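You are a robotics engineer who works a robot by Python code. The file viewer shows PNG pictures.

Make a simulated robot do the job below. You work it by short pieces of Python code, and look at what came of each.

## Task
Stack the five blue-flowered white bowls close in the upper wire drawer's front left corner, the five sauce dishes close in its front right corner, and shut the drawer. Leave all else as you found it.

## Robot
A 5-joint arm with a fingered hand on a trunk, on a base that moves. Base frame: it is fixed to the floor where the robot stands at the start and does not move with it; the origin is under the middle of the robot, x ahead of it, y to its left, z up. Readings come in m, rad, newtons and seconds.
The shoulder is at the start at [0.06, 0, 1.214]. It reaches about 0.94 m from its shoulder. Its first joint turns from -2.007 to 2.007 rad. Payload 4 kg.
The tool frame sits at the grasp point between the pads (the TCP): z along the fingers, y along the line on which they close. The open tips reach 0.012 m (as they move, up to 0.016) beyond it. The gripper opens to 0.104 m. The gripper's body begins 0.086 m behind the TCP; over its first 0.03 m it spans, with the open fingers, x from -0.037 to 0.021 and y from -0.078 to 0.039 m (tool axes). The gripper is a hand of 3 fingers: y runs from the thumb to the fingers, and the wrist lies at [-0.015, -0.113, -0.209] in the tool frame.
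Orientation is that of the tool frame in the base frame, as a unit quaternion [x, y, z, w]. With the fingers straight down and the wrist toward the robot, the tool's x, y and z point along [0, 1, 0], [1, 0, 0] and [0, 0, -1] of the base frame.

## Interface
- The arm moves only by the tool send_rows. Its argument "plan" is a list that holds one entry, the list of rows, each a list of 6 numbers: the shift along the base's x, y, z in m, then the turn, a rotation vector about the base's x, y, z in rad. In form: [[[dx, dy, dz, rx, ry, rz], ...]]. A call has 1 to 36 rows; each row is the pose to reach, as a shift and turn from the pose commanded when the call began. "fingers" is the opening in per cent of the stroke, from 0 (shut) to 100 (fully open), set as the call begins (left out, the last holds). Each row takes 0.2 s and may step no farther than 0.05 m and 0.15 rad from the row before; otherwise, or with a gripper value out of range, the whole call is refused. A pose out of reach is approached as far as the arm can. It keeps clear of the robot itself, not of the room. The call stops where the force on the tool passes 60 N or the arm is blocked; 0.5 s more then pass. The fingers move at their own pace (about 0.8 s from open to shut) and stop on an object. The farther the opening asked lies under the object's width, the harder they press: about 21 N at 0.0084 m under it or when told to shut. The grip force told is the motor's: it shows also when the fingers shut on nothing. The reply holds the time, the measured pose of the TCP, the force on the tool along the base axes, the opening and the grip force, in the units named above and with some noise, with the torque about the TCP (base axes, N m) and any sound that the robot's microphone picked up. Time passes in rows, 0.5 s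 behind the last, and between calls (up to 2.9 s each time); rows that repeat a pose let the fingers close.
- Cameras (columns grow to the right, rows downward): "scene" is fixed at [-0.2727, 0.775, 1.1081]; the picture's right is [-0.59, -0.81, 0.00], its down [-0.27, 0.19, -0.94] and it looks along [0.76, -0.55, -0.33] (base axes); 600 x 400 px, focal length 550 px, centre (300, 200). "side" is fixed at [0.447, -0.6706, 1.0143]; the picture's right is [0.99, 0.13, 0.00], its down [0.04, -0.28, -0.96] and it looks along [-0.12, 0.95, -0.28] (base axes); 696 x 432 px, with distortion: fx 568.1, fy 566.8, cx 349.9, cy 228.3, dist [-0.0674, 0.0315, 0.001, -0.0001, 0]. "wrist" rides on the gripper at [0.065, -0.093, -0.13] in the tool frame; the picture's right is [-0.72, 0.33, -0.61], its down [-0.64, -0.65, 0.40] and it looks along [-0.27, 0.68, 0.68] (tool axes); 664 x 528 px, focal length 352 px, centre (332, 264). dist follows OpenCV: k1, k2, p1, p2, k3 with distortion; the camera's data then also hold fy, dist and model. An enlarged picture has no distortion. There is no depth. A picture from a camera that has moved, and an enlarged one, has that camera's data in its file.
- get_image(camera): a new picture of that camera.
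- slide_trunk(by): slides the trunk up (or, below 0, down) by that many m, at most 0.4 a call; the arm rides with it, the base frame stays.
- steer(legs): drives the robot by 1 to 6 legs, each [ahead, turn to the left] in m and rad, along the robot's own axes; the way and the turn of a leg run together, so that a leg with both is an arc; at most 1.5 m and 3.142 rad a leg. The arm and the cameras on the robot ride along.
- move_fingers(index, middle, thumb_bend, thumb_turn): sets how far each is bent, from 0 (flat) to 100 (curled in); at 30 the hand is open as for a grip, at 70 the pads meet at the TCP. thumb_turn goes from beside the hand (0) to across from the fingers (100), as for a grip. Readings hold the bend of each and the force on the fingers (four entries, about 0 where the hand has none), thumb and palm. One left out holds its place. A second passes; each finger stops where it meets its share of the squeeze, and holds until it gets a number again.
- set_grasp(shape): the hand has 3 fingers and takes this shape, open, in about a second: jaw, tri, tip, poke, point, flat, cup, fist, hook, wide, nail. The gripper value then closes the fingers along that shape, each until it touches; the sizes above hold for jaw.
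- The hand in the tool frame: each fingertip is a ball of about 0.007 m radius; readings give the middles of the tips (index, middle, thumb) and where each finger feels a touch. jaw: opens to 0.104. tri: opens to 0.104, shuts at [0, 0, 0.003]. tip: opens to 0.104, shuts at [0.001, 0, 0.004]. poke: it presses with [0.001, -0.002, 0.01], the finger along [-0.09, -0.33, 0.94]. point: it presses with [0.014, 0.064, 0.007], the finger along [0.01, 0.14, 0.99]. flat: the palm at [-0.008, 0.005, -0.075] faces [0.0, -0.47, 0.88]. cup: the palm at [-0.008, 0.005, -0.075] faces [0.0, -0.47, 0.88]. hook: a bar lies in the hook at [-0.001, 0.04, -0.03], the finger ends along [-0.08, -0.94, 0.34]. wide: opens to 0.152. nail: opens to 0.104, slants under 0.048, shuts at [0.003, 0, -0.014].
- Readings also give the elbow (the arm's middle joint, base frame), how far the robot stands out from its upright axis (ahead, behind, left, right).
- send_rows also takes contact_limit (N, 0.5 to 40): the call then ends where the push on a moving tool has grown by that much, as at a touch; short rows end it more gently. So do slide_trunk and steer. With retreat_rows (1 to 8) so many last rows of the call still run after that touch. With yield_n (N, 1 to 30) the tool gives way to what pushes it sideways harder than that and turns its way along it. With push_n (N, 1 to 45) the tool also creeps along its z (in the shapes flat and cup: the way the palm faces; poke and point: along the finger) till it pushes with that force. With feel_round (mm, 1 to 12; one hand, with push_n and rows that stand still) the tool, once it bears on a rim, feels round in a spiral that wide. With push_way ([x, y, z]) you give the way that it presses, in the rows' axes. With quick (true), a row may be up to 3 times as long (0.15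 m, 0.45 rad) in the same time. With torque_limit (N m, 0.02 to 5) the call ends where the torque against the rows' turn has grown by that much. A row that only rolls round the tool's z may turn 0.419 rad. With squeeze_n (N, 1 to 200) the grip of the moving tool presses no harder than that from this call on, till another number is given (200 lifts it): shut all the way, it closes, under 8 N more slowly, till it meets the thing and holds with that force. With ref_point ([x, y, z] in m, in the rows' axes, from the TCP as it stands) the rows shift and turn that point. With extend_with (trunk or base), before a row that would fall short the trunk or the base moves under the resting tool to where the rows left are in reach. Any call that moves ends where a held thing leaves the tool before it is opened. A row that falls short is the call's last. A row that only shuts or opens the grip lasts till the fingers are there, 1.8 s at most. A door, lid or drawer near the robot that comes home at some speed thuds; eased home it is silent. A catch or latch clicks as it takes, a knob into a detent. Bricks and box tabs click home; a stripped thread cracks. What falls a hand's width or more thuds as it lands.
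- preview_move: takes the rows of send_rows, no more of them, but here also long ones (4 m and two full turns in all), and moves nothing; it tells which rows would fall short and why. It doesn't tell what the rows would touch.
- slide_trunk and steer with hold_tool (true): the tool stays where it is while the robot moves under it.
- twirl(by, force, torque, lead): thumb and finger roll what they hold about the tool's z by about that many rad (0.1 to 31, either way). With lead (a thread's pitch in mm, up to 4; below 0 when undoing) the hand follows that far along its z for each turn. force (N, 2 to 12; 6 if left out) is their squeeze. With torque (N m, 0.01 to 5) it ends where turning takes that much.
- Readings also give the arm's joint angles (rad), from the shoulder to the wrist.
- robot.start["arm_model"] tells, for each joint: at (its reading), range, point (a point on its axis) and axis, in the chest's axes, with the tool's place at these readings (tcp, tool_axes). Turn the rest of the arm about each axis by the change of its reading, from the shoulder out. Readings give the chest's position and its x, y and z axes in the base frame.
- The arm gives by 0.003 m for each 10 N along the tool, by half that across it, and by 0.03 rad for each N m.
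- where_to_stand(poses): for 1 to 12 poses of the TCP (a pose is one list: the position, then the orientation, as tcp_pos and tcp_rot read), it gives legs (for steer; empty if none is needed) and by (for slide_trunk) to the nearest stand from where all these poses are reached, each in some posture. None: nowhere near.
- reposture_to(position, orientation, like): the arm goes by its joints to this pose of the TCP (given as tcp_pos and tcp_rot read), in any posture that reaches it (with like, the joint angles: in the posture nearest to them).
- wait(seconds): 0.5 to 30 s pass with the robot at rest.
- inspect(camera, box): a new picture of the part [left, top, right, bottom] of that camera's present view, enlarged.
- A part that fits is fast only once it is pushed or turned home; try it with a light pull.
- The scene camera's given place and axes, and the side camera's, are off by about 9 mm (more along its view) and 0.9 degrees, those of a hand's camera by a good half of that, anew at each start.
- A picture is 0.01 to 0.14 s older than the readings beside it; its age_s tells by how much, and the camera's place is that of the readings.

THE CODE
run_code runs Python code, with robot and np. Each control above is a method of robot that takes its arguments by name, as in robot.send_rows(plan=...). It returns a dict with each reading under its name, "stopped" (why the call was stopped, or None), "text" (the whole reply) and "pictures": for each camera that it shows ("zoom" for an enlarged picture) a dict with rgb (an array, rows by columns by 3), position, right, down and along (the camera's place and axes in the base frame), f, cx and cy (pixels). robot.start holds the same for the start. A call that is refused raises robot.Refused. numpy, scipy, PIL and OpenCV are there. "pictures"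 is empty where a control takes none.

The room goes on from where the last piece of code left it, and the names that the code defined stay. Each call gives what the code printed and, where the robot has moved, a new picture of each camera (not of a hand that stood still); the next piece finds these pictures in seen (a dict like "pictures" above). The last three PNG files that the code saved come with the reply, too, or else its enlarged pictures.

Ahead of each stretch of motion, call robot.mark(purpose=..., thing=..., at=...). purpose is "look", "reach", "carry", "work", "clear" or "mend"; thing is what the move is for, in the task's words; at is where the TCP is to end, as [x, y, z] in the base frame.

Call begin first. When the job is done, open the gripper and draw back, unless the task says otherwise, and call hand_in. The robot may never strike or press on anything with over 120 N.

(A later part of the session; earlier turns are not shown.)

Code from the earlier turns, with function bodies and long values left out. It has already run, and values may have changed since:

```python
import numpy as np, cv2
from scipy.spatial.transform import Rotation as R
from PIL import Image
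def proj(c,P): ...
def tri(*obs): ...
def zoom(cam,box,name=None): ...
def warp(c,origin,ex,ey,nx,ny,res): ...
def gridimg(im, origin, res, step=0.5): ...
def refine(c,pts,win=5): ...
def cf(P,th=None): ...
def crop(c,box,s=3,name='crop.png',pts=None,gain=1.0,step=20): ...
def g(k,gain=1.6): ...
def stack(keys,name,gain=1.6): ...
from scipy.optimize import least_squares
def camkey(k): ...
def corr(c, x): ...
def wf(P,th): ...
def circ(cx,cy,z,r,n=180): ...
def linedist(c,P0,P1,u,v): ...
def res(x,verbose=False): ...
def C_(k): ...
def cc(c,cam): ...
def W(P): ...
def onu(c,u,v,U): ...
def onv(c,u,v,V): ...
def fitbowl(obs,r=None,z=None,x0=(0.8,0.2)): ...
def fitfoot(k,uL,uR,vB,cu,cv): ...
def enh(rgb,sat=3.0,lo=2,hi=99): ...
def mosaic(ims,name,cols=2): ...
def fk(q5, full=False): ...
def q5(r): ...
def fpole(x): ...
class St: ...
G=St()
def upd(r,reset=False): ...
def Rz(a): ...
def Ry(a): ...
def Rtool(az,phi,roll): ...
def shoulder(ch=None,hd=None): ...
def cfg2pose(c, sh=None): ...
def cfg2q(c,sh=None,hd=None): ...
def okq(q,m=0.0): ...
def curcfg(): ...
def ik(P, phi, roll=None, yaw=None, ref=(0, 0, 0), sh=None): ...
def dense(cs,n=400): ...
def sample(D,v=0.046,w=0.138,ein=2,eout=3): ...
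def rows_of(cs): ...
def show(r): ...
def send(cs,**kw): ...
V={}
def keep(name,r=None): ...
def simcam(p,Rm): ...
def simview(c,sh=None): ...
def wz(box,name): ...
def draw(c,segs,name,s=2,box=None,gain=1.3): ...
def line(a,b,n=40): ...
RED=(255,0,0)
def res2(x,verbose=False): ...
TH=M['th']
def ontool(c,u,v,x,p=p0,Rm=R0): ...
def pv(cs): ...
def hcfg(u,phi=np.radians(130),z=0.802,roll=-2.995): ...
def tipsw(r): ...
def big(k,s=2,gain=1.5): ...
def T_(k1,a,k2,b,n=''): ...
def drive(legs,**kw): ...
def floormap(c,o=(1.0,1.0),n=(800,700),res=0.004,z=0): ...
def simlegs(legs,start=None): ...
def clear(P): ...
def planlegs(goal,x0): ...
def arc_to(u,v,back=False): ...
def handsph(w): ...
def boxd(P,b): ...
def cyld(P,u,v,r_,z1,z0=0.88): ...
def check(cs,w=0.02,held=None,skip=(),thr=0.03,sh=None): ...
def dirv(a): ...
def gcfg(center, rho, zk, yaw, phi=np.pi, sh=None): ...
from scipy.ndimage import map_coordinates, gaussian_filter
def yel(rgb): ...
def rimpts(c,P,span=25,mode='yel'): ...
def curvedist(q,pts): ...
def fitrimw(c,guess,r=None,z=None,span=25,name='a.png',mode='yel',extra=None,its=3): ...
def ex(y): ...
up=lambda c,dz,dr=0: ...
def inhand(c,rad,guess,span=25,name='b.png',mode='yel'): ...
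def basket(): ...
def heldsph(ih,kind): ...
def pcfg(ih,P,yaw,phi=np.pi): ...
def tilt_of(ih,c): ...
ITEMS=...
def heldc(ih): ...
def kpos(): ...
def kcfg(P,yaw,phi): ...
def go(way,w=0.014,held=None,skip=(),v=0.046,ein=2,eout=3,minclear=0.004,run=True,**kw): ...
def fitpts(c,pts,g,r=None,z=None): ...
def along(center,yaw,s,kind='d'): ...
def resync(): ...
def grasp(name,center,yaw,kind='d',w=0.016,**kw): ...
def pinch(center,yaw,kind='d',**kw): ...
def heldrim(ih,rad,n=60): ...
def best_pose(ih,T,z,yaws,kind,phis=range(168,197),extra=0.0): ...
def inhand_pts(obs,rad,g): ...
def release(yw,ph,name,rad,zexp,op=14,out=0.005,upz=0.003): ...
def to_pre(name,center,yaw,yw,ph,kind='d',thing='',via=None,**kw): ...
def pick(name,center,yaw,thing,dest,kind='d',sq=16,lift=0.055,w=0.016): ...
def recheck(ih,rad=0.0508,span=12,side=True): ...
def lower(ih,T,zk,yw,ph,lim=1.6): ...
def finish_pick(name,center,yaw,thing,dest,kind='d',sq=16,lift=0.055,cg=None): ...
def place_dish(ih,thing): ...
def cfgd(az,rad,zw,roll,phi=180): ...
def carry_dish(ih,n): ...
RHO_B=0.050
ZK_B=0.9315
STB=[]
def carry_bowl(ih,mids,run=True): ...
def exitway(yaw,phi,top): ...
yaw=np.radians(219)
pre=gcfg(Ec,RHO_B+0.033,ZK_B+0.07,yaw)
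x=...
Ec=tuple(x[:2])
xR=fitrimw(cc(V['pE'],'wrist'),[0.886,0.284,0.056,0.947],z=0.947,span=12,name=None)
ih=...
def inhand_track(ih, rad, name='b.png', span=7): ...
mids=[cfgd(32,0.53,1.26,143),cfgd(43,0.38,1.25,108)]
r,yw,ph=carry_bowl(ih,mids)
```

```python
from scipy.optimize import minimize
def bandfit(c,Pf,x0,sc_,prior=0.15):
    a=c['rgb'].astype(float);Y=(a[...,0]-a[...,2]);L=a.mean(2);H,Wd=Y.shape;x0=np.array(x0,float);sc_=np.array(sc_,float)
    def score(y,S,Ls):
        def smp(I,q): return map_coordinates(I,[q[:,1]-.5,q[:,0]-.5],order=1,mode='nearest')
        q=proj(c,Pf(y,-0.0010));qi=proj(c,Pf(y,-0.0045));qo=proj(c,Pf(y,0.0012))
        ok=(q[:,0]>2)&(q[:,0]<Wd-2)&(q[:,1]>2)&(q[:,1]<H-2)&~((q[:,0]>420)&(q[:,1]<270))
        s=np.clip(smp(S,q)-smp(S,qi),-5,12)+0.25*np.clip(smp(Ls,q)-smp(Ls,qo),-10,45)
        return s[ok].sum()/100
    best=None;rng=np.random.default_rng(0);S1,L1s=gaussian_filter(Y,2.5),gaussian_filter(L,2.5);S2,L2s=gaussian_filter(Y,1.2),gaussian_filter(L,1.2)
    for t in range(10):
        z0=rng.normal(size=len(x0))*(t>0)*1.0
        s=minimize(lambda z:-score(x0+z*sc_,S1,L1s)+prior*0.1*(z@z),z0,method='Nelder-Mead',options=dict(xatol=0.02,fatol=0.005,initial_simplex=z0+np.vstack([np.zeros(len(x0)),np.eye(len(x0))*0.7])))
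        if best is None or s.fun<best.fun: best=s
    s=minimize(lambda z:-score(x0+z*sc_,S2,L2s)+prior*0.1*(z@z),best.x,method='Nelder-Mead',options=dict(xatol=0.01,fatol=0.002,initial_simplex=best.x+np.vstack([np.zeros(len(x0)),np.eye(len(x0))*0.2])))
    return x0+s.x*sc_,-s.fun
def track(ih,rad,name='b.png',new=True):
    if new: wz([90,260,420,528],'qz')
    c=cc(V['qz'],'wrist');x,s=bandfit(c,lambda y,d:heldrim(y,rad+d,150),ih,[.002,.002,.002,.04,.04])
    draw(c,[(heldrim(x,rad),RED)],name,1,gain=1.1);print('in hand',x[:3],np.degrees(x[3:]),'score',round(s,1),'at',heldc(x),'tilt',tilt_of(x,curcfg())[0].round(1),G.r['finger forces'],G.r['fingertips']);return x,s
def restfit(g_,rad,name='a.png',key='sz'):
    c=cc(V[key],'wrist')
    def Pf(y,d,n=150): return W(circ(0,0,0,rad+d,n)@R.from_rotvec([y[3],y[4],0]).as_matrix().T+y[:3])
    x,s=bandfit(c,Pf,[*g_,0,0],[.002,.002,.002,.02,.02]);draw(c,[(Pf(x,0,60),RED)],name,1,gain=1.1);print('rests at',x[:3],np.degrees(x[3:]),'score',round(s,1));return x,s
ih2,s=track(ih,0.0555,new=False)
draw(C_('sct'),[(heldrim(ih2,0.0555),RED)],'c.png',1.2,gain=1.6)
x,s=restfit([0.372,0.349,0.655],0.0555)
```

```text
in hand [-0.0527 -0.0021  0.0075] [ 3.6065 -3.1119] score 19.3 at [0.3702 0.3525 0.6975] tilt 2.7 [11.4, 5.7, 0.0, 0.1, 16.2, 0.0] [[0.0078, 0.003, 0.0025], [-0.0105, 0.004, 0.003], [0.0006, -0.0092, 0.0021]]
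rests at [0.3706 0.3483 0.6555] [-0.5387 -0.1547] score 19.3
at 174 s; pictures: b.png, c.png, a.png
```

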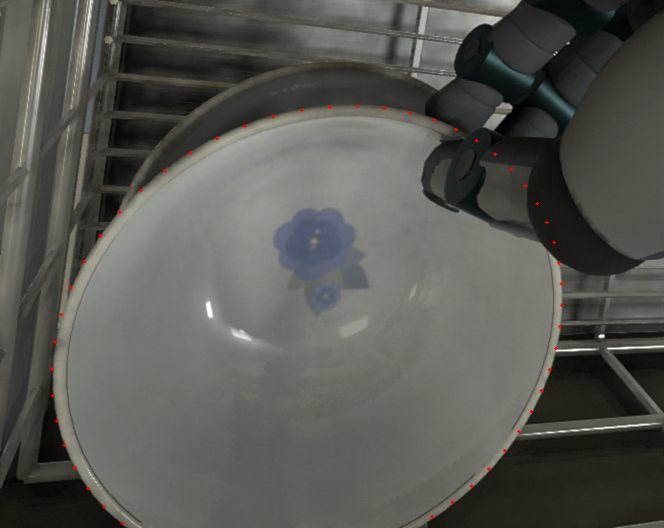

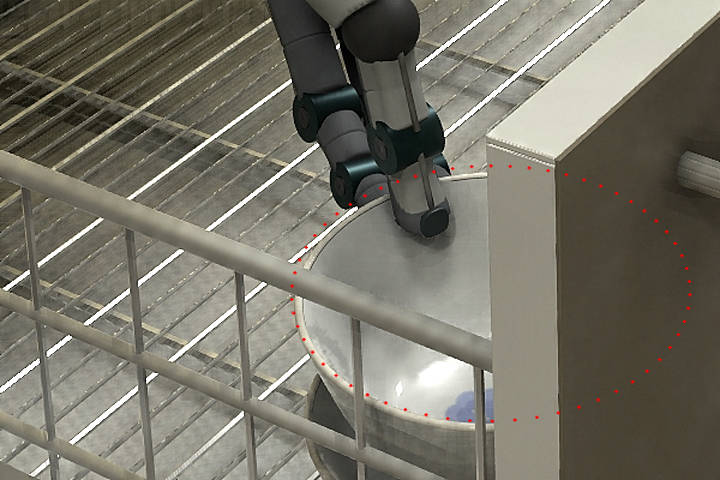

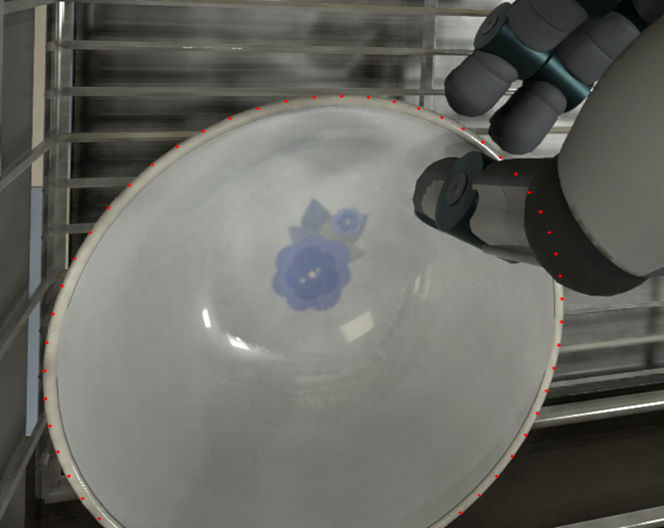

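```python
STB[-1]=np.array([0.3712,0.3485,0.0555,0.6553]);ih=ih2
def set_bowl(ih,yw,ph,thing,dk=0.0085):
    T=STB[-1][:2];ztop=STB[-1][3]
    r=lower(ih,T,ztop+dk,yw,ph,lim=1.6)
    if kpos()[2]>ztop+0.017: print('CHECK height');return None
    r=release(yw,ph,thing,0.0555,0,op=17,out=0.004,upz=0.003)
    x,s=restfit([*T,ztop+0.012],0.0555)
    p=zoom('scene',[170,290,320,400],'sct');draw(C_('sct'),[(W(circ(x[0],x[1],x[2],0.0555,60)),RED)],'c.png',1.2,gain=1.6)
    return x
x=set_bowl(ih,yw,ph,'second blue-flowered bowl')
```

```text
t 175.1 stopped None tcp(uvz) [0.4194 0.3204 0.6678] F [ 0.1701  0.1451 -1.9   ] T [-0.02, -0.1, -0.01] w 0.0011 grip 18.9 q [-0.82   1.342  2.1   -0.244  1.408]
  | touch: [[0.0075, -0.0006, 0.0041], [-0.0089, -0.0002, 0.0069], [0.0009, -0.0043, 0.0005]]
  | joints allow a turn about the tool's z of: [0.349, 0.0]
  err [ 0.0006 -0.0013  0.0011] [-0.002   0.0005 -0.001 ]
K [0.4168 0.3206 0.6649] held [0.3713 0.3471 0.673 ] [11.8, 5.8, 0.0, 0.1, 16.8, 0.1]
t 176.0 stopped None tcp(uvz) [0.4242 0.32   0.671 ] F [ 0.148  -0.9317 -0.2   ] T [-0.04, 0.0, -0.03] w 0.0164 grip 0.1 q [-0.805  1.335  2.105 -0.246  1.388]
  | joints allow a turn about the tool's z of: [0.349, 0.0]
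  err [0.0006 0.0021 0.0002] [ 0.0021 -0.0006  0.0035]
[0.1, 0.0, 0.0, 0.0, 0.0, 0.0] [0.4217 0.3202 0.6681]
rests at [0.3729 0.3483 0.6708] [-0.7368 -0.7414] score 20.9
at 176 s; pictures: scene, wrist, side, a.png, c.png
```

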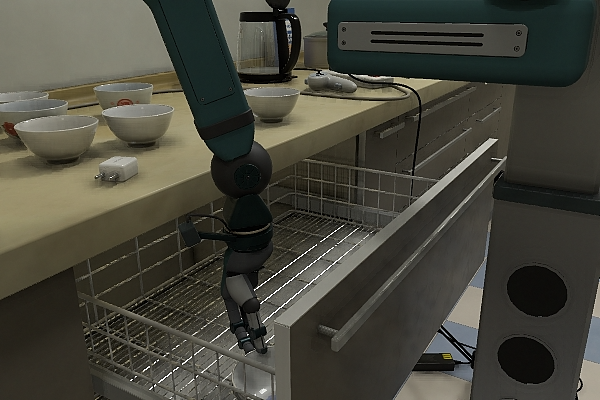

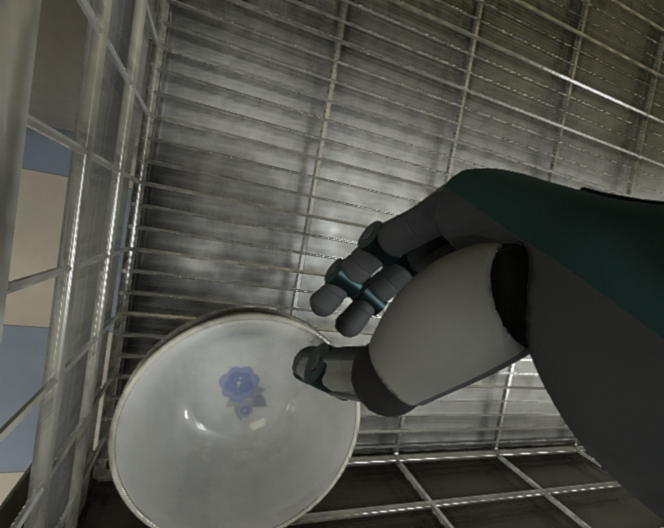

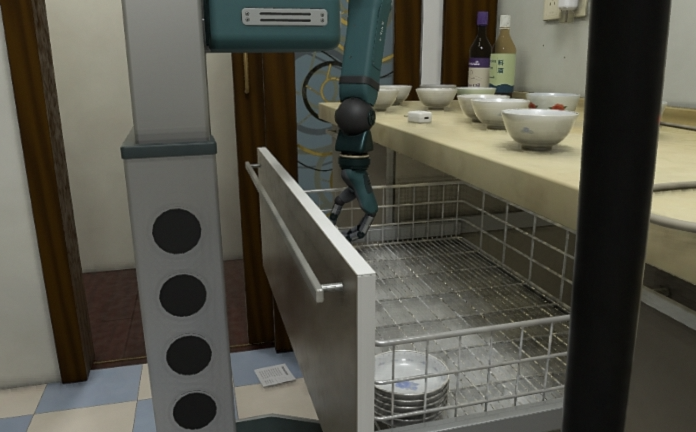

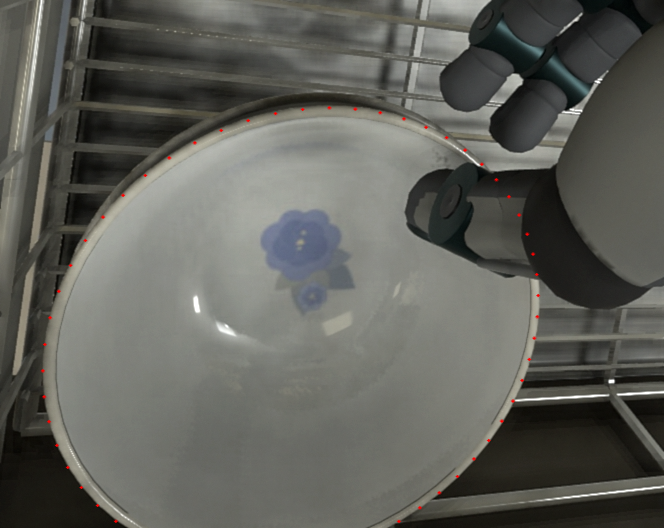

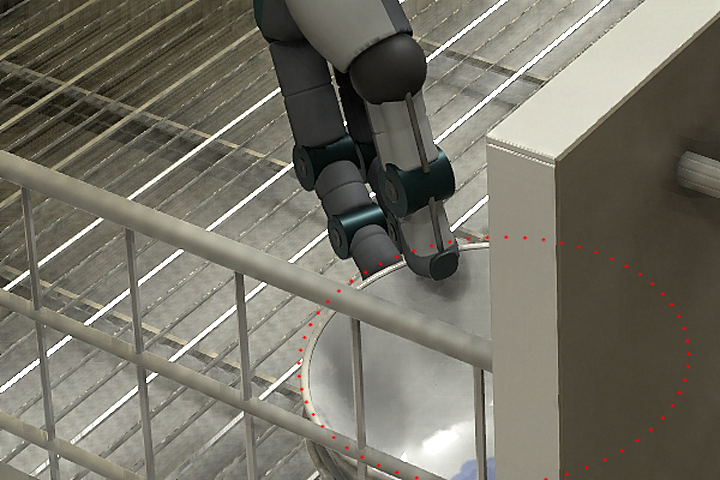

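```python
STB.append(np.array([0.3722,0.3484,0.0555,0.6705]))
Bc=ITEMS['B'][:2];yaw=np.radians(-88);c=along(Bc,yaw,0,'b');print(c,np.degrees(c[0]-TH),cfg2q(c),check([c],0.022,skip=('B',),thr=0.05))
via=[cfgd(52,0.295,1.13,88),cfgd(38,0.34,1.235,90),cfgd(15,0.41,1.25,91)]
r,x=to_pre('B',Bc,yaw,yw,ph,kind='b',thing='third blue-flowered bowl',via=via,fingers=20,w=0.022)
```

```text
[0.4647 0.4377 1.1698 3.1416 1.5995] 3.645213597764081 [-0.0344  0.6447  1.9938  0.5032  1.5995] {'counter': (0.0259, 0, 6)}
rows 18 ok True {'counter': (0.0184, 19, 11)}
t 180.1 stopped None tcp(uvz) [0.7221 0.1252 1.0034] F [-0.6276 -0.7115 -1.    ] T [0.02, 0.01, 0.0] w 0.0221 grip 0.1 q [0.045 0.485 1.998 0.661 1.515]
  | joints allow a turn about the tool's z of: [0.175, 0.0]
  err [-0.0004 -0.0014 -0.0011] [-0.002   0.001   0.0045]
rim [0.7177 0.2097 0.0555 0.9422] n 117 inl 117 med 0.25
at 180 s; pictures: scene, wrist, side, a.png
```

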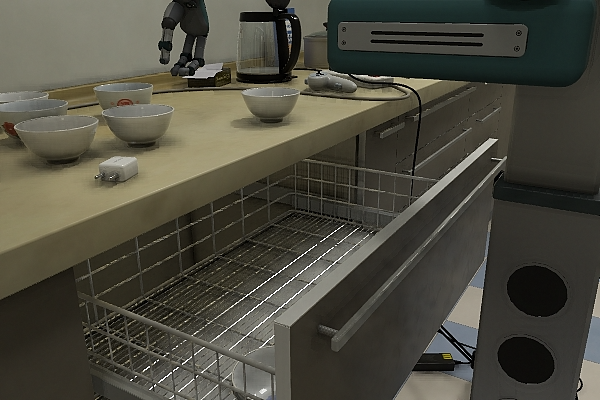

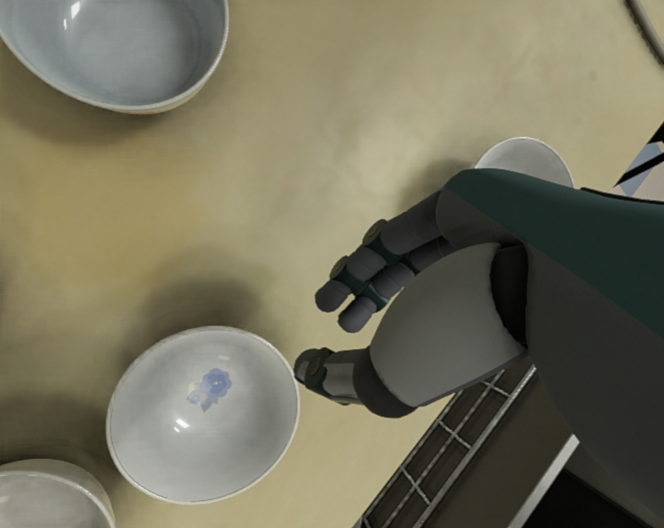

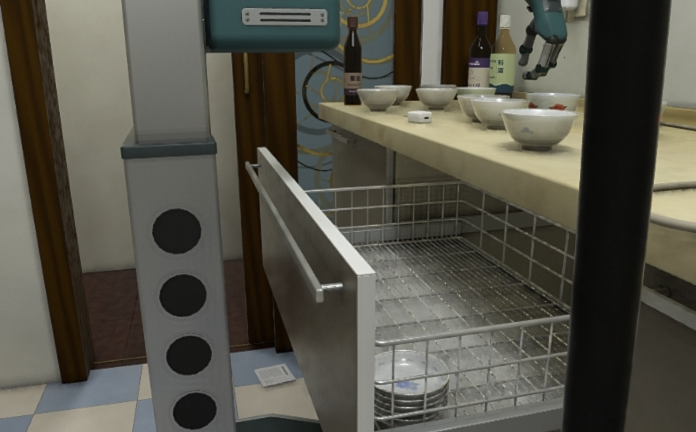

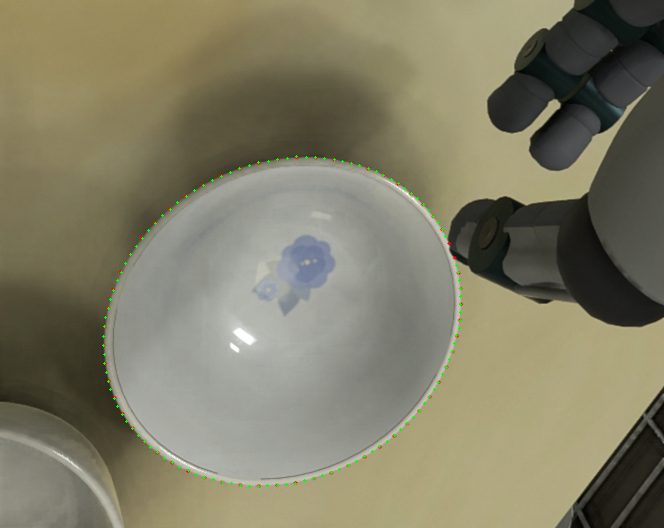

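```python
Bc=tuple(x[:2]);ITEMS['B']=(*Bc,0.056,0.943)
r=grasp('B',Bc,yaw,'b',w=0.022)
if max(r['finger forces'])<1.5 and abs(kpos()[2]-ZK_B)<0.003:
    r,ih=finish_pick('B',Bc,yaw,'third blue-flowered bowl',[0.415,0.319,0.683],kind='b',sq=19,lift=0.07)
```

```text
{'counter': (0.0259, 55, 6)}
t 181.8 stopped None tcp(uvz) [0.7206 0.158  0.9355] F [0.5104 0.4353 0.6   ] T [-0.03, -0.01, 0.0] w 0.0221 grip 0.0 q [-0.03   0.639  2.     0.506  1.599]
  | joints allow a turn about the tool's z of: [0.175, -0.175]
  err [-0.0002  0.0005  0.001 ] [-0.0004  0.0026 -0.0056]
K [0.7195 0.1602 0.9325] tips [[0.7265, 0.1462, 0.9222], [0.7099, 0.1473, 0.9224], [0.7203, 0.1748, 0.9444]] [0.0, 0.0, 0.0, 0.0, 0.1, 0.0]
t 183.8 stopped None tcp(uvz) [0.7204 0.158  0.9353] F [ 0.6305 -0.0501  0.9   ] T [-0.06, -0.03, 0.02] w 0.0 grip 13.2 q [-0.03   0.639  2.     0.506  1.599]
  | mean force: [-0.25, -0.19, 0.11]
  | touch: [[0.0063, 0.0008, 0.0048], [-0.0071, 0.0016, 0.0082], [0.0012, -0.0024, 0.0008]]
  | joints allow a turn about the tool's z of: [0.175, -0.175]
  err [-0.0004  0.0004  0.0008] [-0.0007  0.0038 -0.0031]
[6.6, 6.1, 0.0, 0.1, 11.6, 0.1] [[0.0065, 0.0064, 0.0023], [-0.0103, 0.0059, 0.0037], [-0.0003, -0.0068, 0.0032]]
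t 185.1 stopped None tcp(uvz) [0.7092 0.1561 1.0062] F [-1.3279  0.4545 -1.3   ] T [-0.06, 0.01, 0.0] w 0.0 grip 19.1 q [-0.028  0.452  2.046  0.644  1.599]
  | touch: [[0.007, 0.0018, 0.004], [-0.0079, 0.0007, 0.007], [0.0002, -0.0019, 0.0008]]
  | joints allow a turn about the tool's z of: [0.175, -0.175]
  err [-0.0009 -0.0012  0.0017] [-0.0004  0.0026 -0.0056]
[9.9, 6.9, 0.0, 0.1, 16.3, 0.0] [[0.007, 0.0051, 0.0027], [-0.0103, 0.0059, 0.0037], [0.0013, -0.0063, 0.0017]]
in hand: centre [-0.0509  0.0036  0.0092] tilt x,y deg [0.6255 1.1107] n 63 inl 62 med 0.24
at 185 s; pictures: scene, wrist, side, b.png
```

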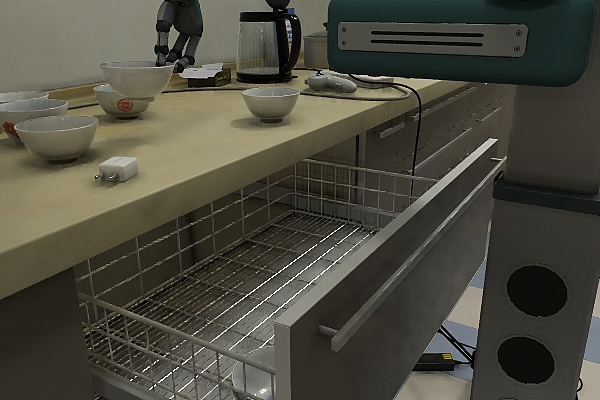

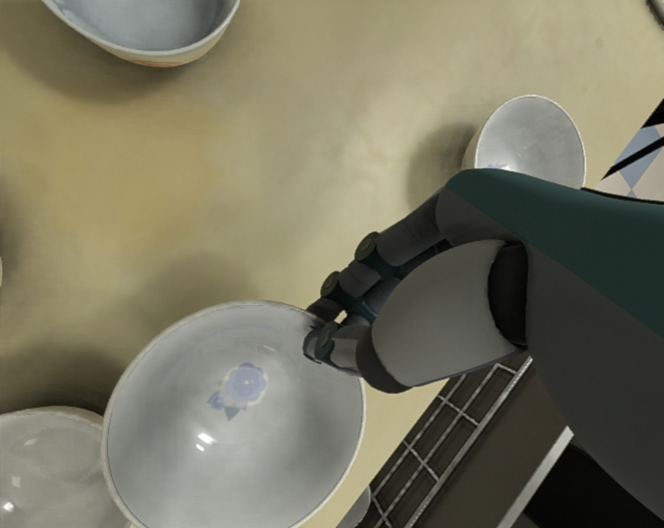

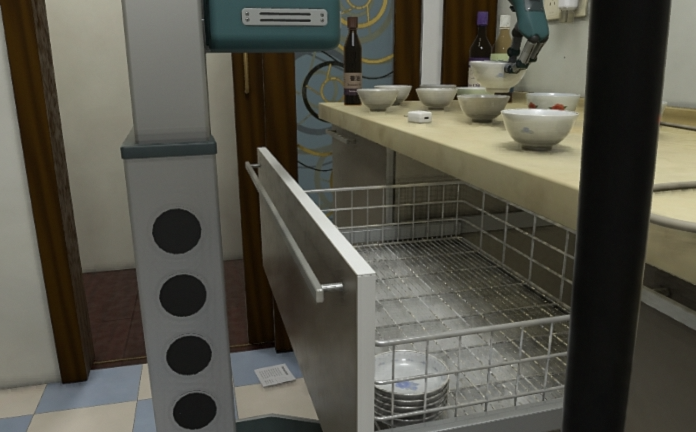

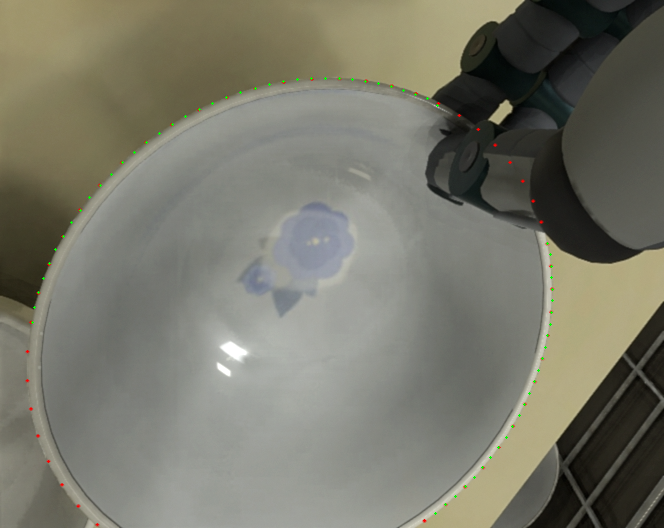

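```python
def carry_bowl(ih,mids,run=True):
    T=STB[-1][:2];zs=STB[-1][3]
    yw,ph=best_pose(ih,T,zs+0.02,range(-46,-35,2),'b',phis=range(177,186))
    way=[curcfg()]+mids+[pcfg(ih,[0.404,0.364,0.935],yw,np.pi*.4+ph*.6),pcfg(ih,[0.383,0.345,0.82],yw,ph),pcfg(ih,[*T,zs+0.046],yw,ph)]
    resync();r=go(way,0.0,heldsph(ih,'b'),v=0.042,run=run,ein=3)
    return r,yw,ph
def place_bowl(ih,mids,thing):
    r,yw,ph=carry_bowl(ih,mids)
    if not r: return None,yw,ph
    ih2,s=track(ih,0.0555)
    if s<13 or tilt_of(ih2,curcfg())[0]>7: print('CHECK in-hand pose');return None,yw,ph
    return set_bowl(ih2,yw,ph,thing),yw,ph
x,yw,ph=place_bowl(ih,[cfgd(18,0.375,1.252,90),cfgd(39,0.325,1.235,88)],'third blue-flowered bowl')
```

```text
best yaw, phi, tilt (-42, 181, np.float64(1.1496557356656583))
rows 17 ok True {'chest': (0.0196, 87, 22), 'panel': (0.0235, 99, 40), 'front': (0.0083, 99, 40), 'left': (0.0124, 99, 34)}
t 188.9 stopped None tcp(uvz) [0.409  0.3139 0.7107] F [ 0.4743 -0.4184 -1.8   ] T [0.0, -0.07, 0.03] w 0.0 grip 19.0 q [-0.843  1.234  2.274 -0.358  1.6  ]
  | touch: [[0.0072, 0.0017, 0.0048], [-0.0094, -0.0008, 0.0072], [-0.0001, -0.0023, 0.0014]]
  | joints allow a turn about the tool's z of: [0.175, -0.175]
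  err [-0.002   0.0025  0.0003] [ 0.0075 -0.0034  0.0041]
in hand [-0.0502  0.0041  0.009 ] [-1.1139  2.1641] score 19.3 at [0.372  0.3512 0.7167] tilt 2.7 [9.8, 6.9, 0.0, 0.0, 16.6, 0.0] [[0.0069, 0.0058, 0.0036], [-0.0111, 0.0038, 0.0031], [0.0013, -0.0063, 0.0017]]
t 190.7 stopped None tcp(uvz) [0.4094 0.3071 0.6809] F [ 0.1171  0.2762 -1.1   ] T [-0.03, -0.06, -0.03] w 0.0 grip 18.9 q [-0.822  1.323  2.204 -0.365  1.59 ]
  | touch: [[0.0071, 0.0021, 0.0048], [-0.0086, 0.0008, 0.0065], [0.0004, -0.0023, 0.0004]]
  | joints allow a turn about the tool's z of: [0.175, -0.175]
  err [ 0.0018 -0.0034 -0.001 ] [-0.0008  0.0016 -0.0051]
K [0.407  0.3079 0.678 ] held [0.3728 0.3448 0.687 ] [11.0, 7.0, 0.1, 0.1, 17.0, 0.0]
t 191.6 stopped None tcp(uvz) [0.4125 0.3054 0.6834] F [-0.2983 -0.9597 -0.2   ] T [0.0, -0.01, 0.0] w 0.0188 grip 0.0 q [-0.808  1.318  2.206 -0.36   1.567]
  | joints allow a turn about the tool's z of: [0.175, -0.175]
  err [-0.0003  0.0009 -0.0005] [-0.004   0.0012  0.0036]
[0.0, 0.1, 0.0, 0.1, 0.0, 0.0] [0.4101 0.3061 0.6805]
rests at [0.3735 0.3482 0.6833] [-1.882  -1.5516] score 21.2
at 192 s; pictures: scene, wrist, side, b.png, a.png, c.png
```

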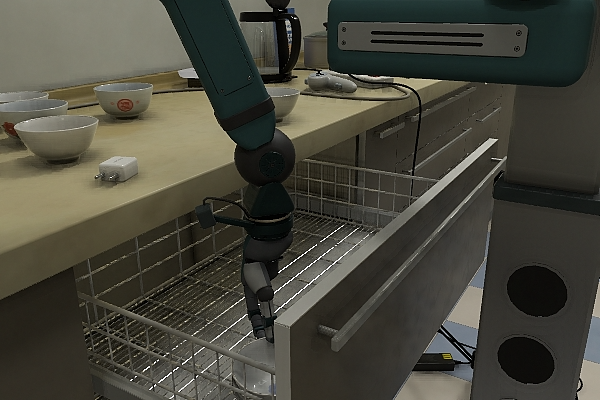

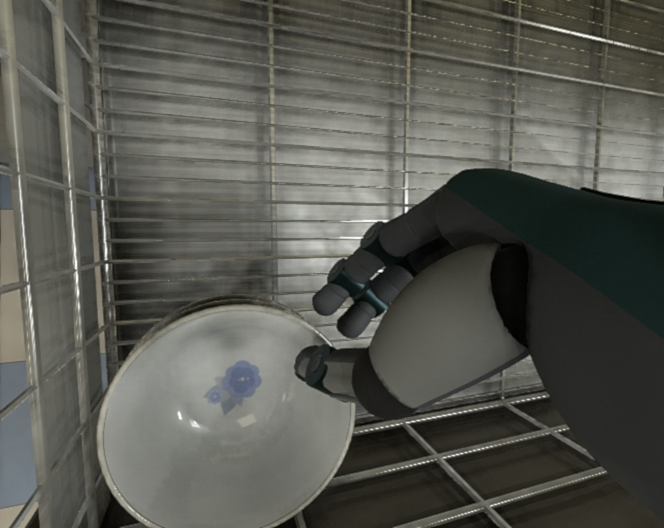

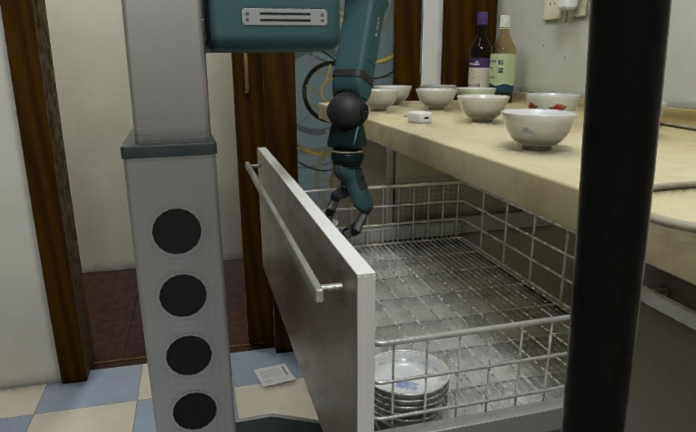

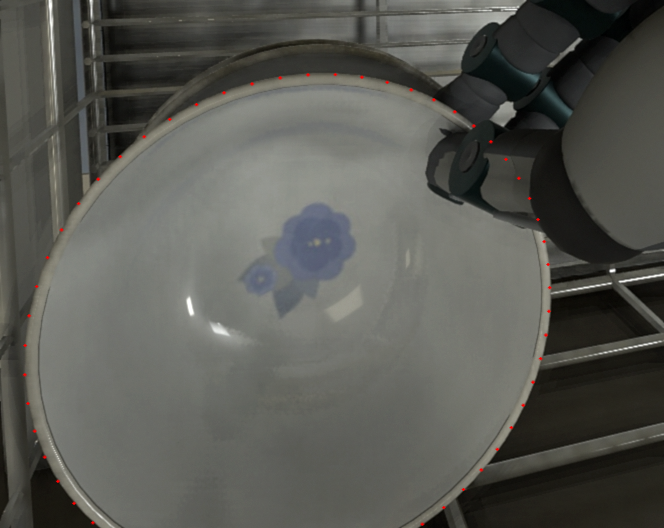

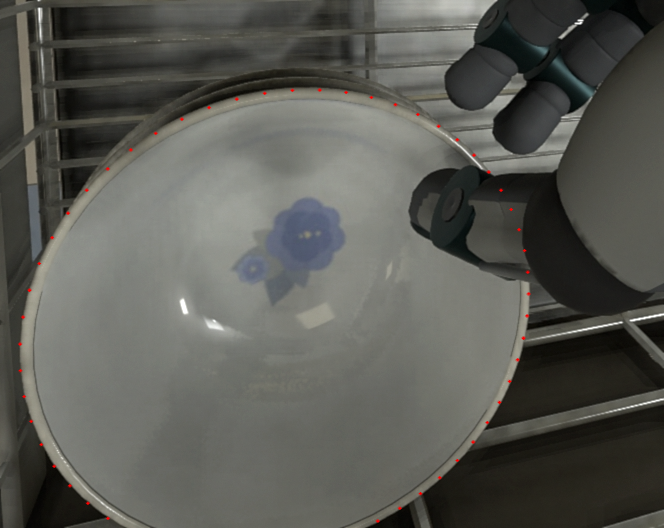

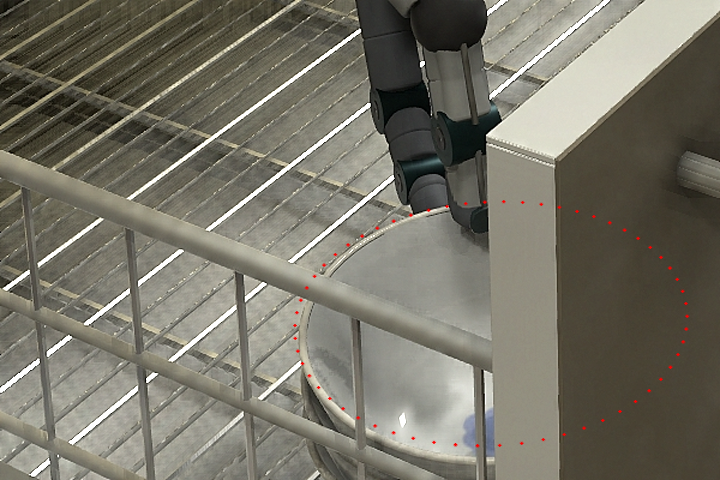

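```python
STB.append(np.array([0.3728,0.3483,0.0555,0.684]))
Jc=(1.020,0.224);ITEMS['J']=(*Jc,0.056,0.943);yaw=np.radians(203)
via=[cfgd(52,0.295,1.13,97),cfgd(39,0.37,1.235,116),cfgd(20,0.51,1.255,146)]
r,x=to_pre('J',Jc,yaw,yw,ph,kind='b',thing='fourth blue-flowered bowl',via=via,fingers=20,w=0.022)
```

```text
rows 22 ok True {'chest': (0.0211, 14, 22)}
t 196.5 stopped None tcp(uvz) [0.9451 0.1909 1.0045] F [-0.1812 -0.6835 -0.4   ] T [0.0, 0.0, 0.04] w 0.0214 grip 0.0 q [-0.119  1.011  1.012  1.124  2.883]
  | joints allow a turn about the tool's z of: [0.0, 0.0]
  err [0.0025 0.0023 0.    ] [-0.0033  0.0063  0.005 ]
rim [1.0179 0.2241 0.0555 0.9422] n 109 inl 109 med 0.24
at 197 s; pictures: scene, wrist, side, a.png
```

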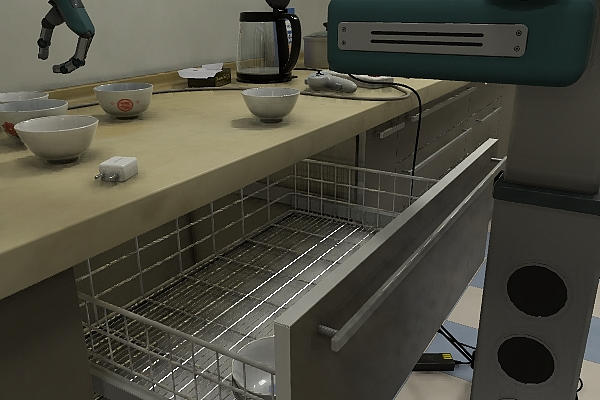

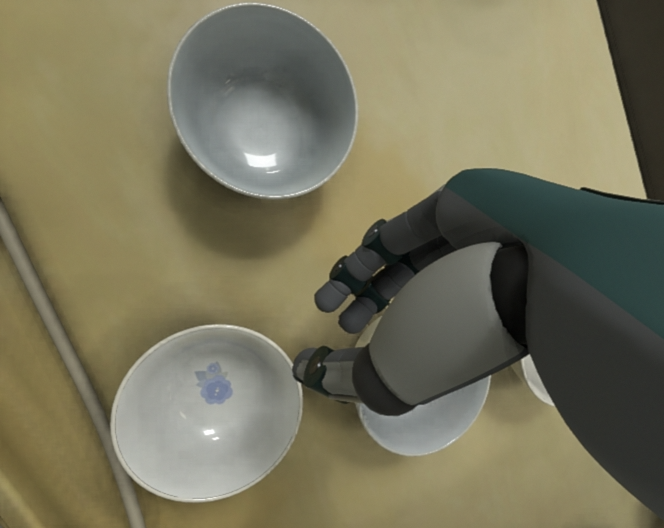

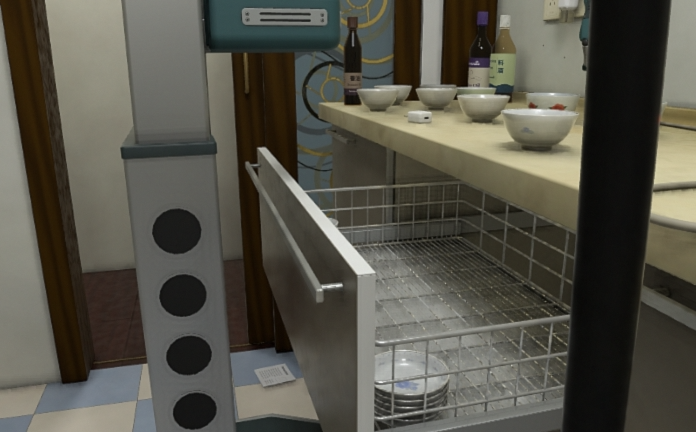

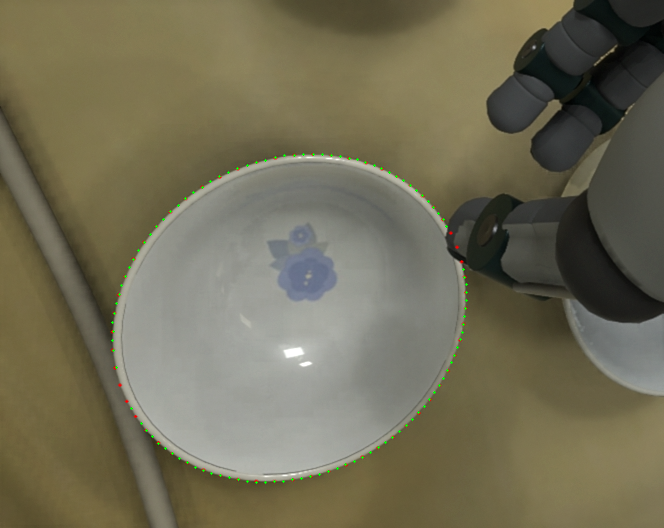

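```python
Jc=tuple(x[:2]);ITEMS['J']=(*Jc,0.056,0.943);yaw=np.radians(204)
r=grasp('J',Jc,yaw,'b',w=0.022)
if max(r['finger forces'])<1.5 and abs(kpos()[2]-ZK_B)<0.003:
    r,ih=finish_pick('J',Jc,yaw,'fourth blue-flowered bowl',[0.412,0.315,0.696],kind='b',sq=19,lift=0.08)
```

```text
{'counter': (0.0259, 55, 6)}
t 198.2 stopped None tcp(uvz) [0.9691 0.2024 0.9341] F [-0.134   0.7085  0.3   ] T [-0.02, -0.03, 0.02] w 0.0214 grip 0.0 q [-0.129  1.222  0.81   1.105  2.887]
  | joints allow a turn about the tool's z of: [0.0, 0.0]
  err [-0.0015 -0.0001 -0.0004] [ 0.0047 -0.0043 -0.0035]
K [0.9708 0.2042 0.9312] tips [[0.9628, 0.1912, 0.9201], [0.954, 0.208, 0.9215], [0.984, 0.2088, 0.9429]] [0.1, 0.0, 0.1, 0.1, 0.0, 0.1]
t 200.1 stopped None tcp(uvz) [0.9691 0.2022 0.9342] F [-0.3123 -0.7365  0.3   ] T [-0.04, 0.01, -0.03] w 0.0005 grip 18.8 q [-0.129  1.223  0.808  1.107  2.887]
  | mean force: [0.15, 0.01, 0.19]
  | touch: [[0.006, 0.0, 0.0039], [-0.0108, 0.0003, 0.0034], [-0.0011, -0.0028, 0.0011]]
  | joints allow a turn about the tool's z of: [0.0, 0.0]
  err [-0.0014 -0.0003 -0.0003] [ 0.0047 -0.0043 -0.0035]
[11.7, 5.9, 0.0, 0.0, 16.3, 0.0] [[0.0068, 0.0035, 0.0029], [-0.0105, 0.0053, 0.003], [-0.0006, -0.008, 0.0016]]
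t 201.4 stopped None tcp(uvz) [0.9593 0.2011 1.0149] F [-0.106   0.2622 -1.2   ] T [-0.02, 0.04, -0.02] w 0.0012 grip 19.1 q [-0.129  1.052  0.904  1.18   2.887]
  | touch: [[0.0052, -0.0001, 0.0036], [-0.011, 0.0002, 0.0065], [-0.0014, -0.0043, 0.0007]]
  | joints allow a turn about the tool's z of: [0.0, 0.0]
  err [-0.0016  0.0003  0.0004] [ 0.0047 -0.0043 -0.0035]
[10.4, 5.8, 0.1, 0.0, 15.3, 0.0] [[0.0063, 0.004, 0.0026], [-0.0109, 0.0041, 0.0024], [0.0, -0.0081, 0.0021]]
in hand: centre [-0.0496 -0.0026  0.0053] tilt x,y deg [-5.2745 -2.9124] n 71 inl 71 med 0.2
at 201 s; pictures: scene, wrist, side, b.png
```

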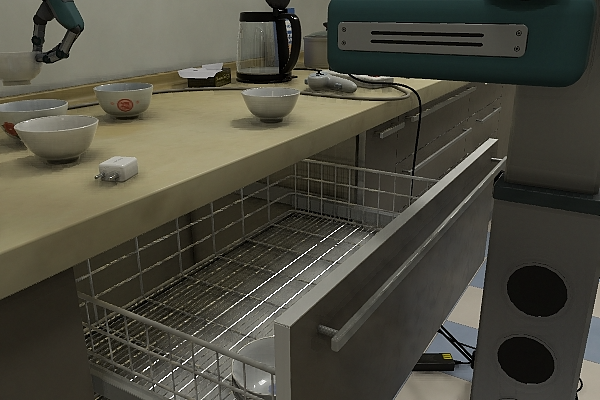

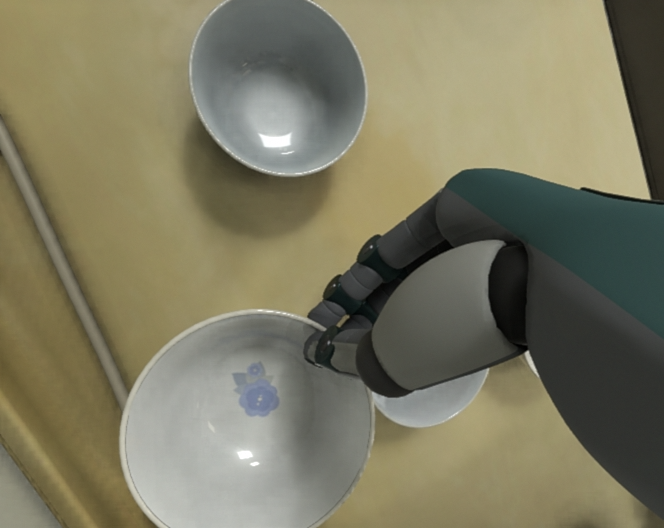

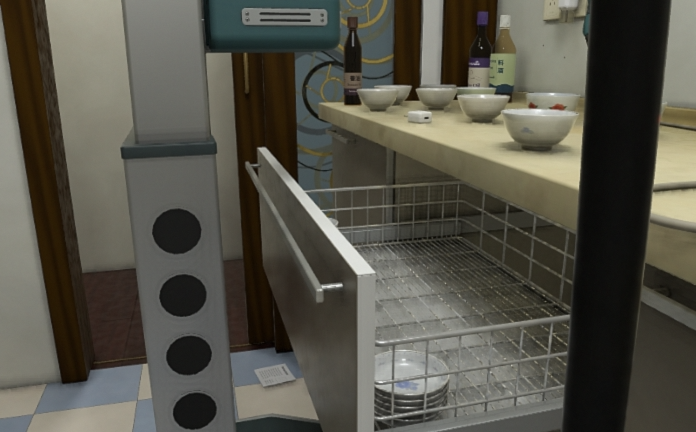

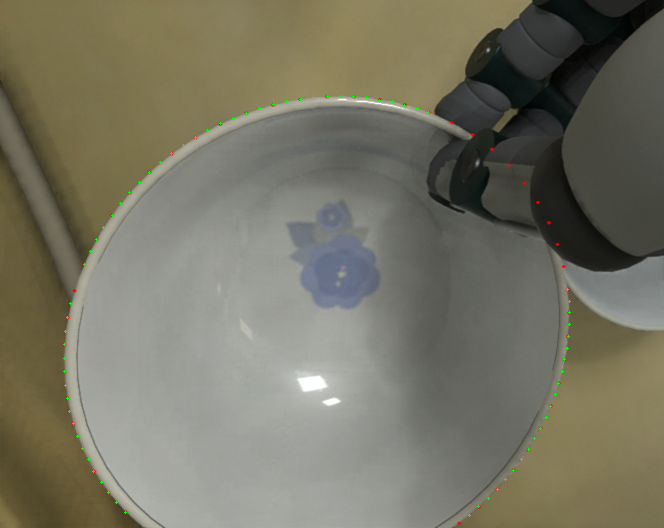

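```python
x,yw,ph=place_bowl(ih,[cfgd(15,0.54,1.272,143),cfgd(38,0.365,1.25,103)],'fourth blue-flowered bowl')
```

```text
best yaw, phi, tilt (-46, 177, np.float64(3.471954191857282))
rows 23 ok False {'red': (0.0267, 5, 117), 'chest': (0.0052, 92, 22), 'panel': (0.0243, 99, 40), 'front': (0.0091, 99, 40), 'left': (0.0126, 99, 34)}
NOT RUN
at 201 s; pictures: none, as the robot has not moved
```

```python
def carry_bowl(ih,mids,run=True):
    T=STB[-1][:2];zs=STB[-1][3]
    yw,ph=best_pose(ih,T,zs+0.02,range(-38,-33,2),'b',phis=range(179,185))
    way=[curcfg()]+mids+[pcfg(ih,[0.404,0.366,0.935],yw,np.pi*.6+ph*.4),pcfg(ih,[0.383,0.346,0.83],yw,ph),pcfg(ih,[*T,zs+0.046],yw,ph)]
    resync();r=go(way,0.0,heldsph(ih,'b'),v=0.042,run=run,ein=3,minclear=0.007)
    return r,yw,ph
x,yw,ph=place_bowl(ih,[cfgd(15,0.54,1.272,143),cfgd(38,0.365,1.25,103)],'fourth blue-flowered bowl')
```

```text
best yaw, phi, tilt (-36, 179, np.float64(5.221950728382601))
rows 24 ok True {'red': (0.0267, 5, 117), 'counter': (0.0279, 84, 11), 'chest': (0.024, 92, 22), 'panel': (0.0245, 99, 39), 'front': (0.0093, 99, 39), 'left': (0.013, 99, 33)}
t 206.7 stopped None tcp(uvz) [0.4166 0.3192 0.7265] F [-0.0501 -0.6305 -1.2   ] T [-0.04, -0.08, 0.01] w 0.0002 grip 19.4 q [-0.827  1.176  2.304 -0.363  1.485]
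  | touch: [[0.0058, 0.0, 0.0042], [-0.0117, -0.0008, 0.0058], [0.0012, -0.0038, 0.0014]]
  | joints allow a turn about the tool's z of: [0.175, 0.0]
  err [ 0.0004 -0.0015 -0.0013] [ 0.0067 -0.0015 -0.0005]
in hand [-0.0518  0.0002  0.0064] [-5.9911 -2.9728] score 20.3 at [0.3723 0.3503 0.7299] tilt 5.5 [11.5, 5.0, 0.0, 0.0, 15.5, 0.0] [[0.0075, 0.004, 0.003], [-0.0117, 0.0032, 0.0022], [0.0013, -0.0083, 0.0037]]
t 208.5 stopped None tcp(uvz) [0.4157 0.3171 0.6975] F [-0.4714 -0.3432 -1.    ] T [0.02, -0.09, 0.01] w 0.0011 grip 19.3 q [-0.822  1.272  2.227 -0.375  1.48 ]
  | touch: [[0.0059, 0.0001, 0.0042], [-0.0101, -0.0004, 0.0055], [0.0014, -0.0045, 0.0006]]
  | joints allow a turn about the tool's z of: [0.175, 0.0]
  err [-0.0012 -0.0007  0.002 ] [-0.0007  0.0008 -0.0009]
K [0.4133 0.3176 0.6945] held [0.3715 0.3482 0.7009] [12.4, 5.5, 0.0, 0.0, 17.3, 0.0]
t 209.4 stopped None tcp(uvz) [0.418  0.315  0.7016] F [ 0.1171  0.2762 -0.1   ] T [0.0, 0.0, 0.01] w 0.0167 grip 0.1 q [-0.812  1.262  2.234 -0.37   1.47 ]
  | joints allow a turn about the tool's z of: [0.349, 0.0]
  err [-0.0009 -0.0001  0.0011] [-0.0006  0.001  -0.0009]
[0.0, 0.0, 0.1, 0.1, 0.0, 0.0] [0.4157 0.3155 0.6986]
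rests at [0.3718 0.348  0.6965] [-4.1969 -2.2747] score 21.0
at 209 s; pictures: scene, wrist, side, b.png, a.png, c.png
```

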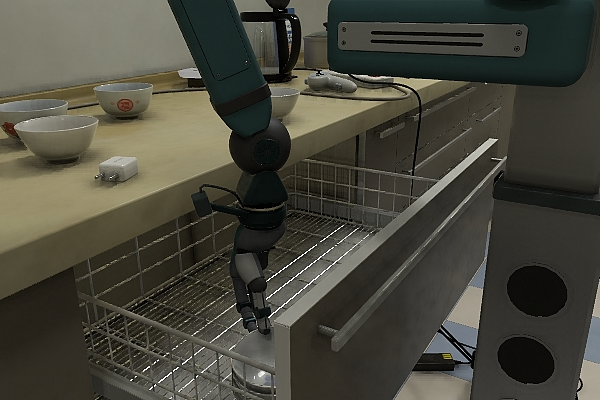

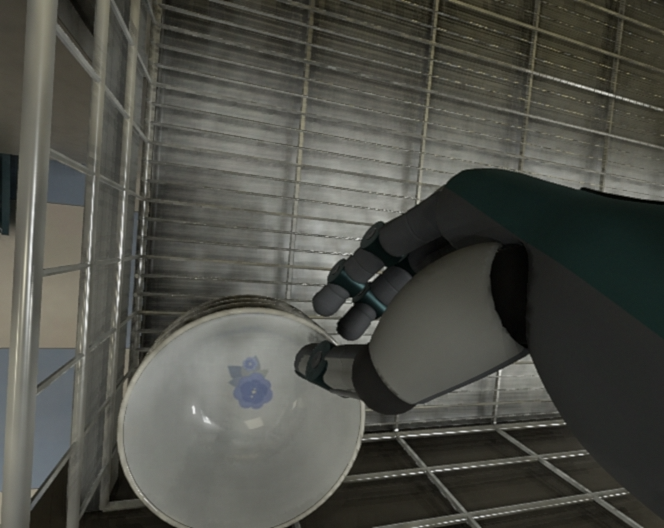

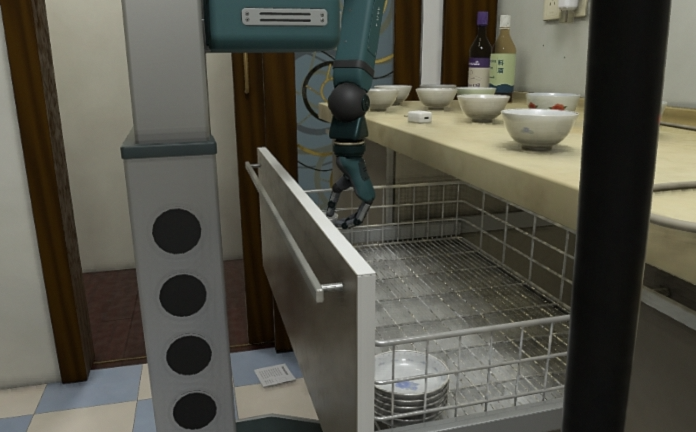

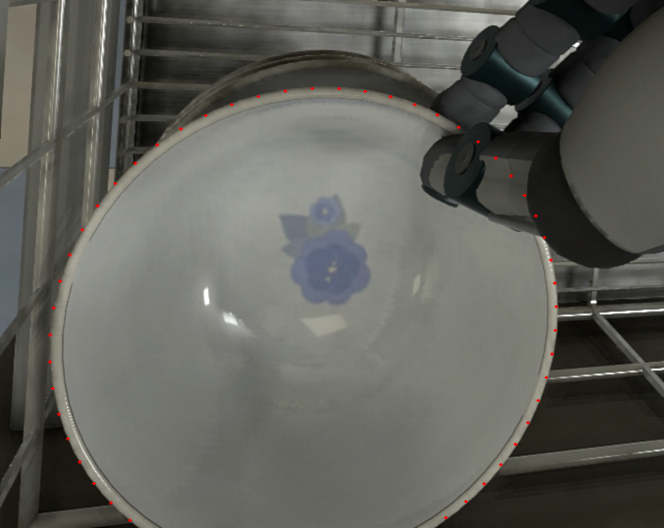

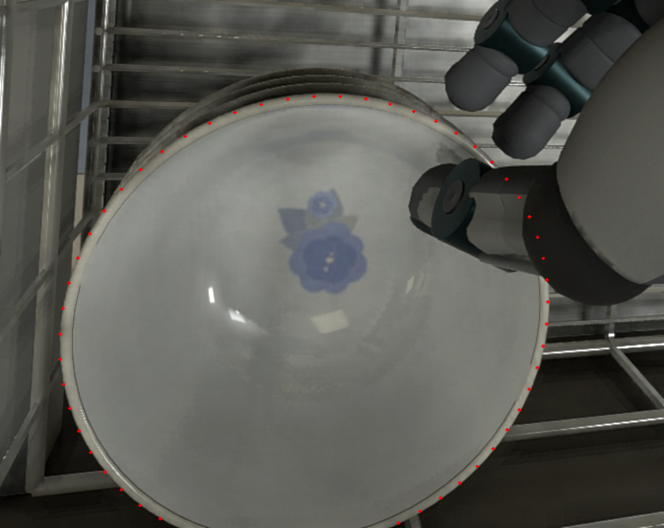

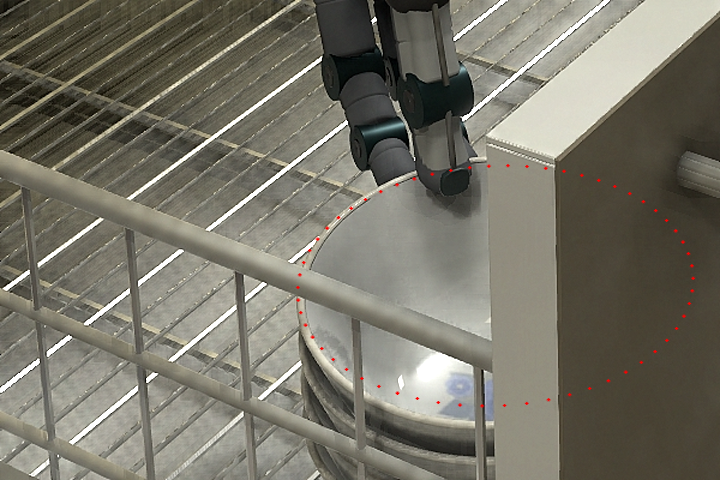

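```python
STB.append(np.array([0.3722,0.3482,0.0555,0.697]));x4b=x.copy()
Cc=ITEMS['C'][:2];yaw=np.radians(-90);c=along(Cc,yaw,0,'b');print(c,np.degrees(c[0]-TH),cfg2q(c),check([c],0.022,skip=('C',),thr=0.05))
via=[cfgd(52,0.30,1.13,87),cfgd(35,0.335,1.235,82),cfgd(0,0.37,1.255,71)]
r,x=to_pre('C',Cc,yaw,yw,ph,kind='b',thing='fifth blue-flowered bowl',via=via,fingers=20,w=0.022)
```

```text
[-0.1626  0.4197  1.1698  3.1416  1.0071] -32.297167231772576 [0.5929 0.6146 2.0587 0.4683 1.0071] {'counter': (0.0259, 0, 6)}
rows 21 ok True {'chest': (0.026, 11, 22), 'counter': (0.0276, 18, 11)}
t 214.2 stopped None tcp(uvz) [ 0.6421 -0.1253  1.0021] F [-0.3991  1.3641 -0.2   ] T [0.0, -0.02, -0.02] w 0.0207 grip 0.1 q [0.653 0.487 1.997 0.654 0.949]
  | joints allow a turn about the tool's z of: [0.0, 0.0]
  err [ 0.0007  0.0013 -0.0024] [-0.0001 -0.0018 -0.0027]
rim [ 0.6382 -0.0453  0.0555  0.9402] n 115 inl 112 med 0.23
at 214 s; pictures: scene, wrist, side, a.png
```

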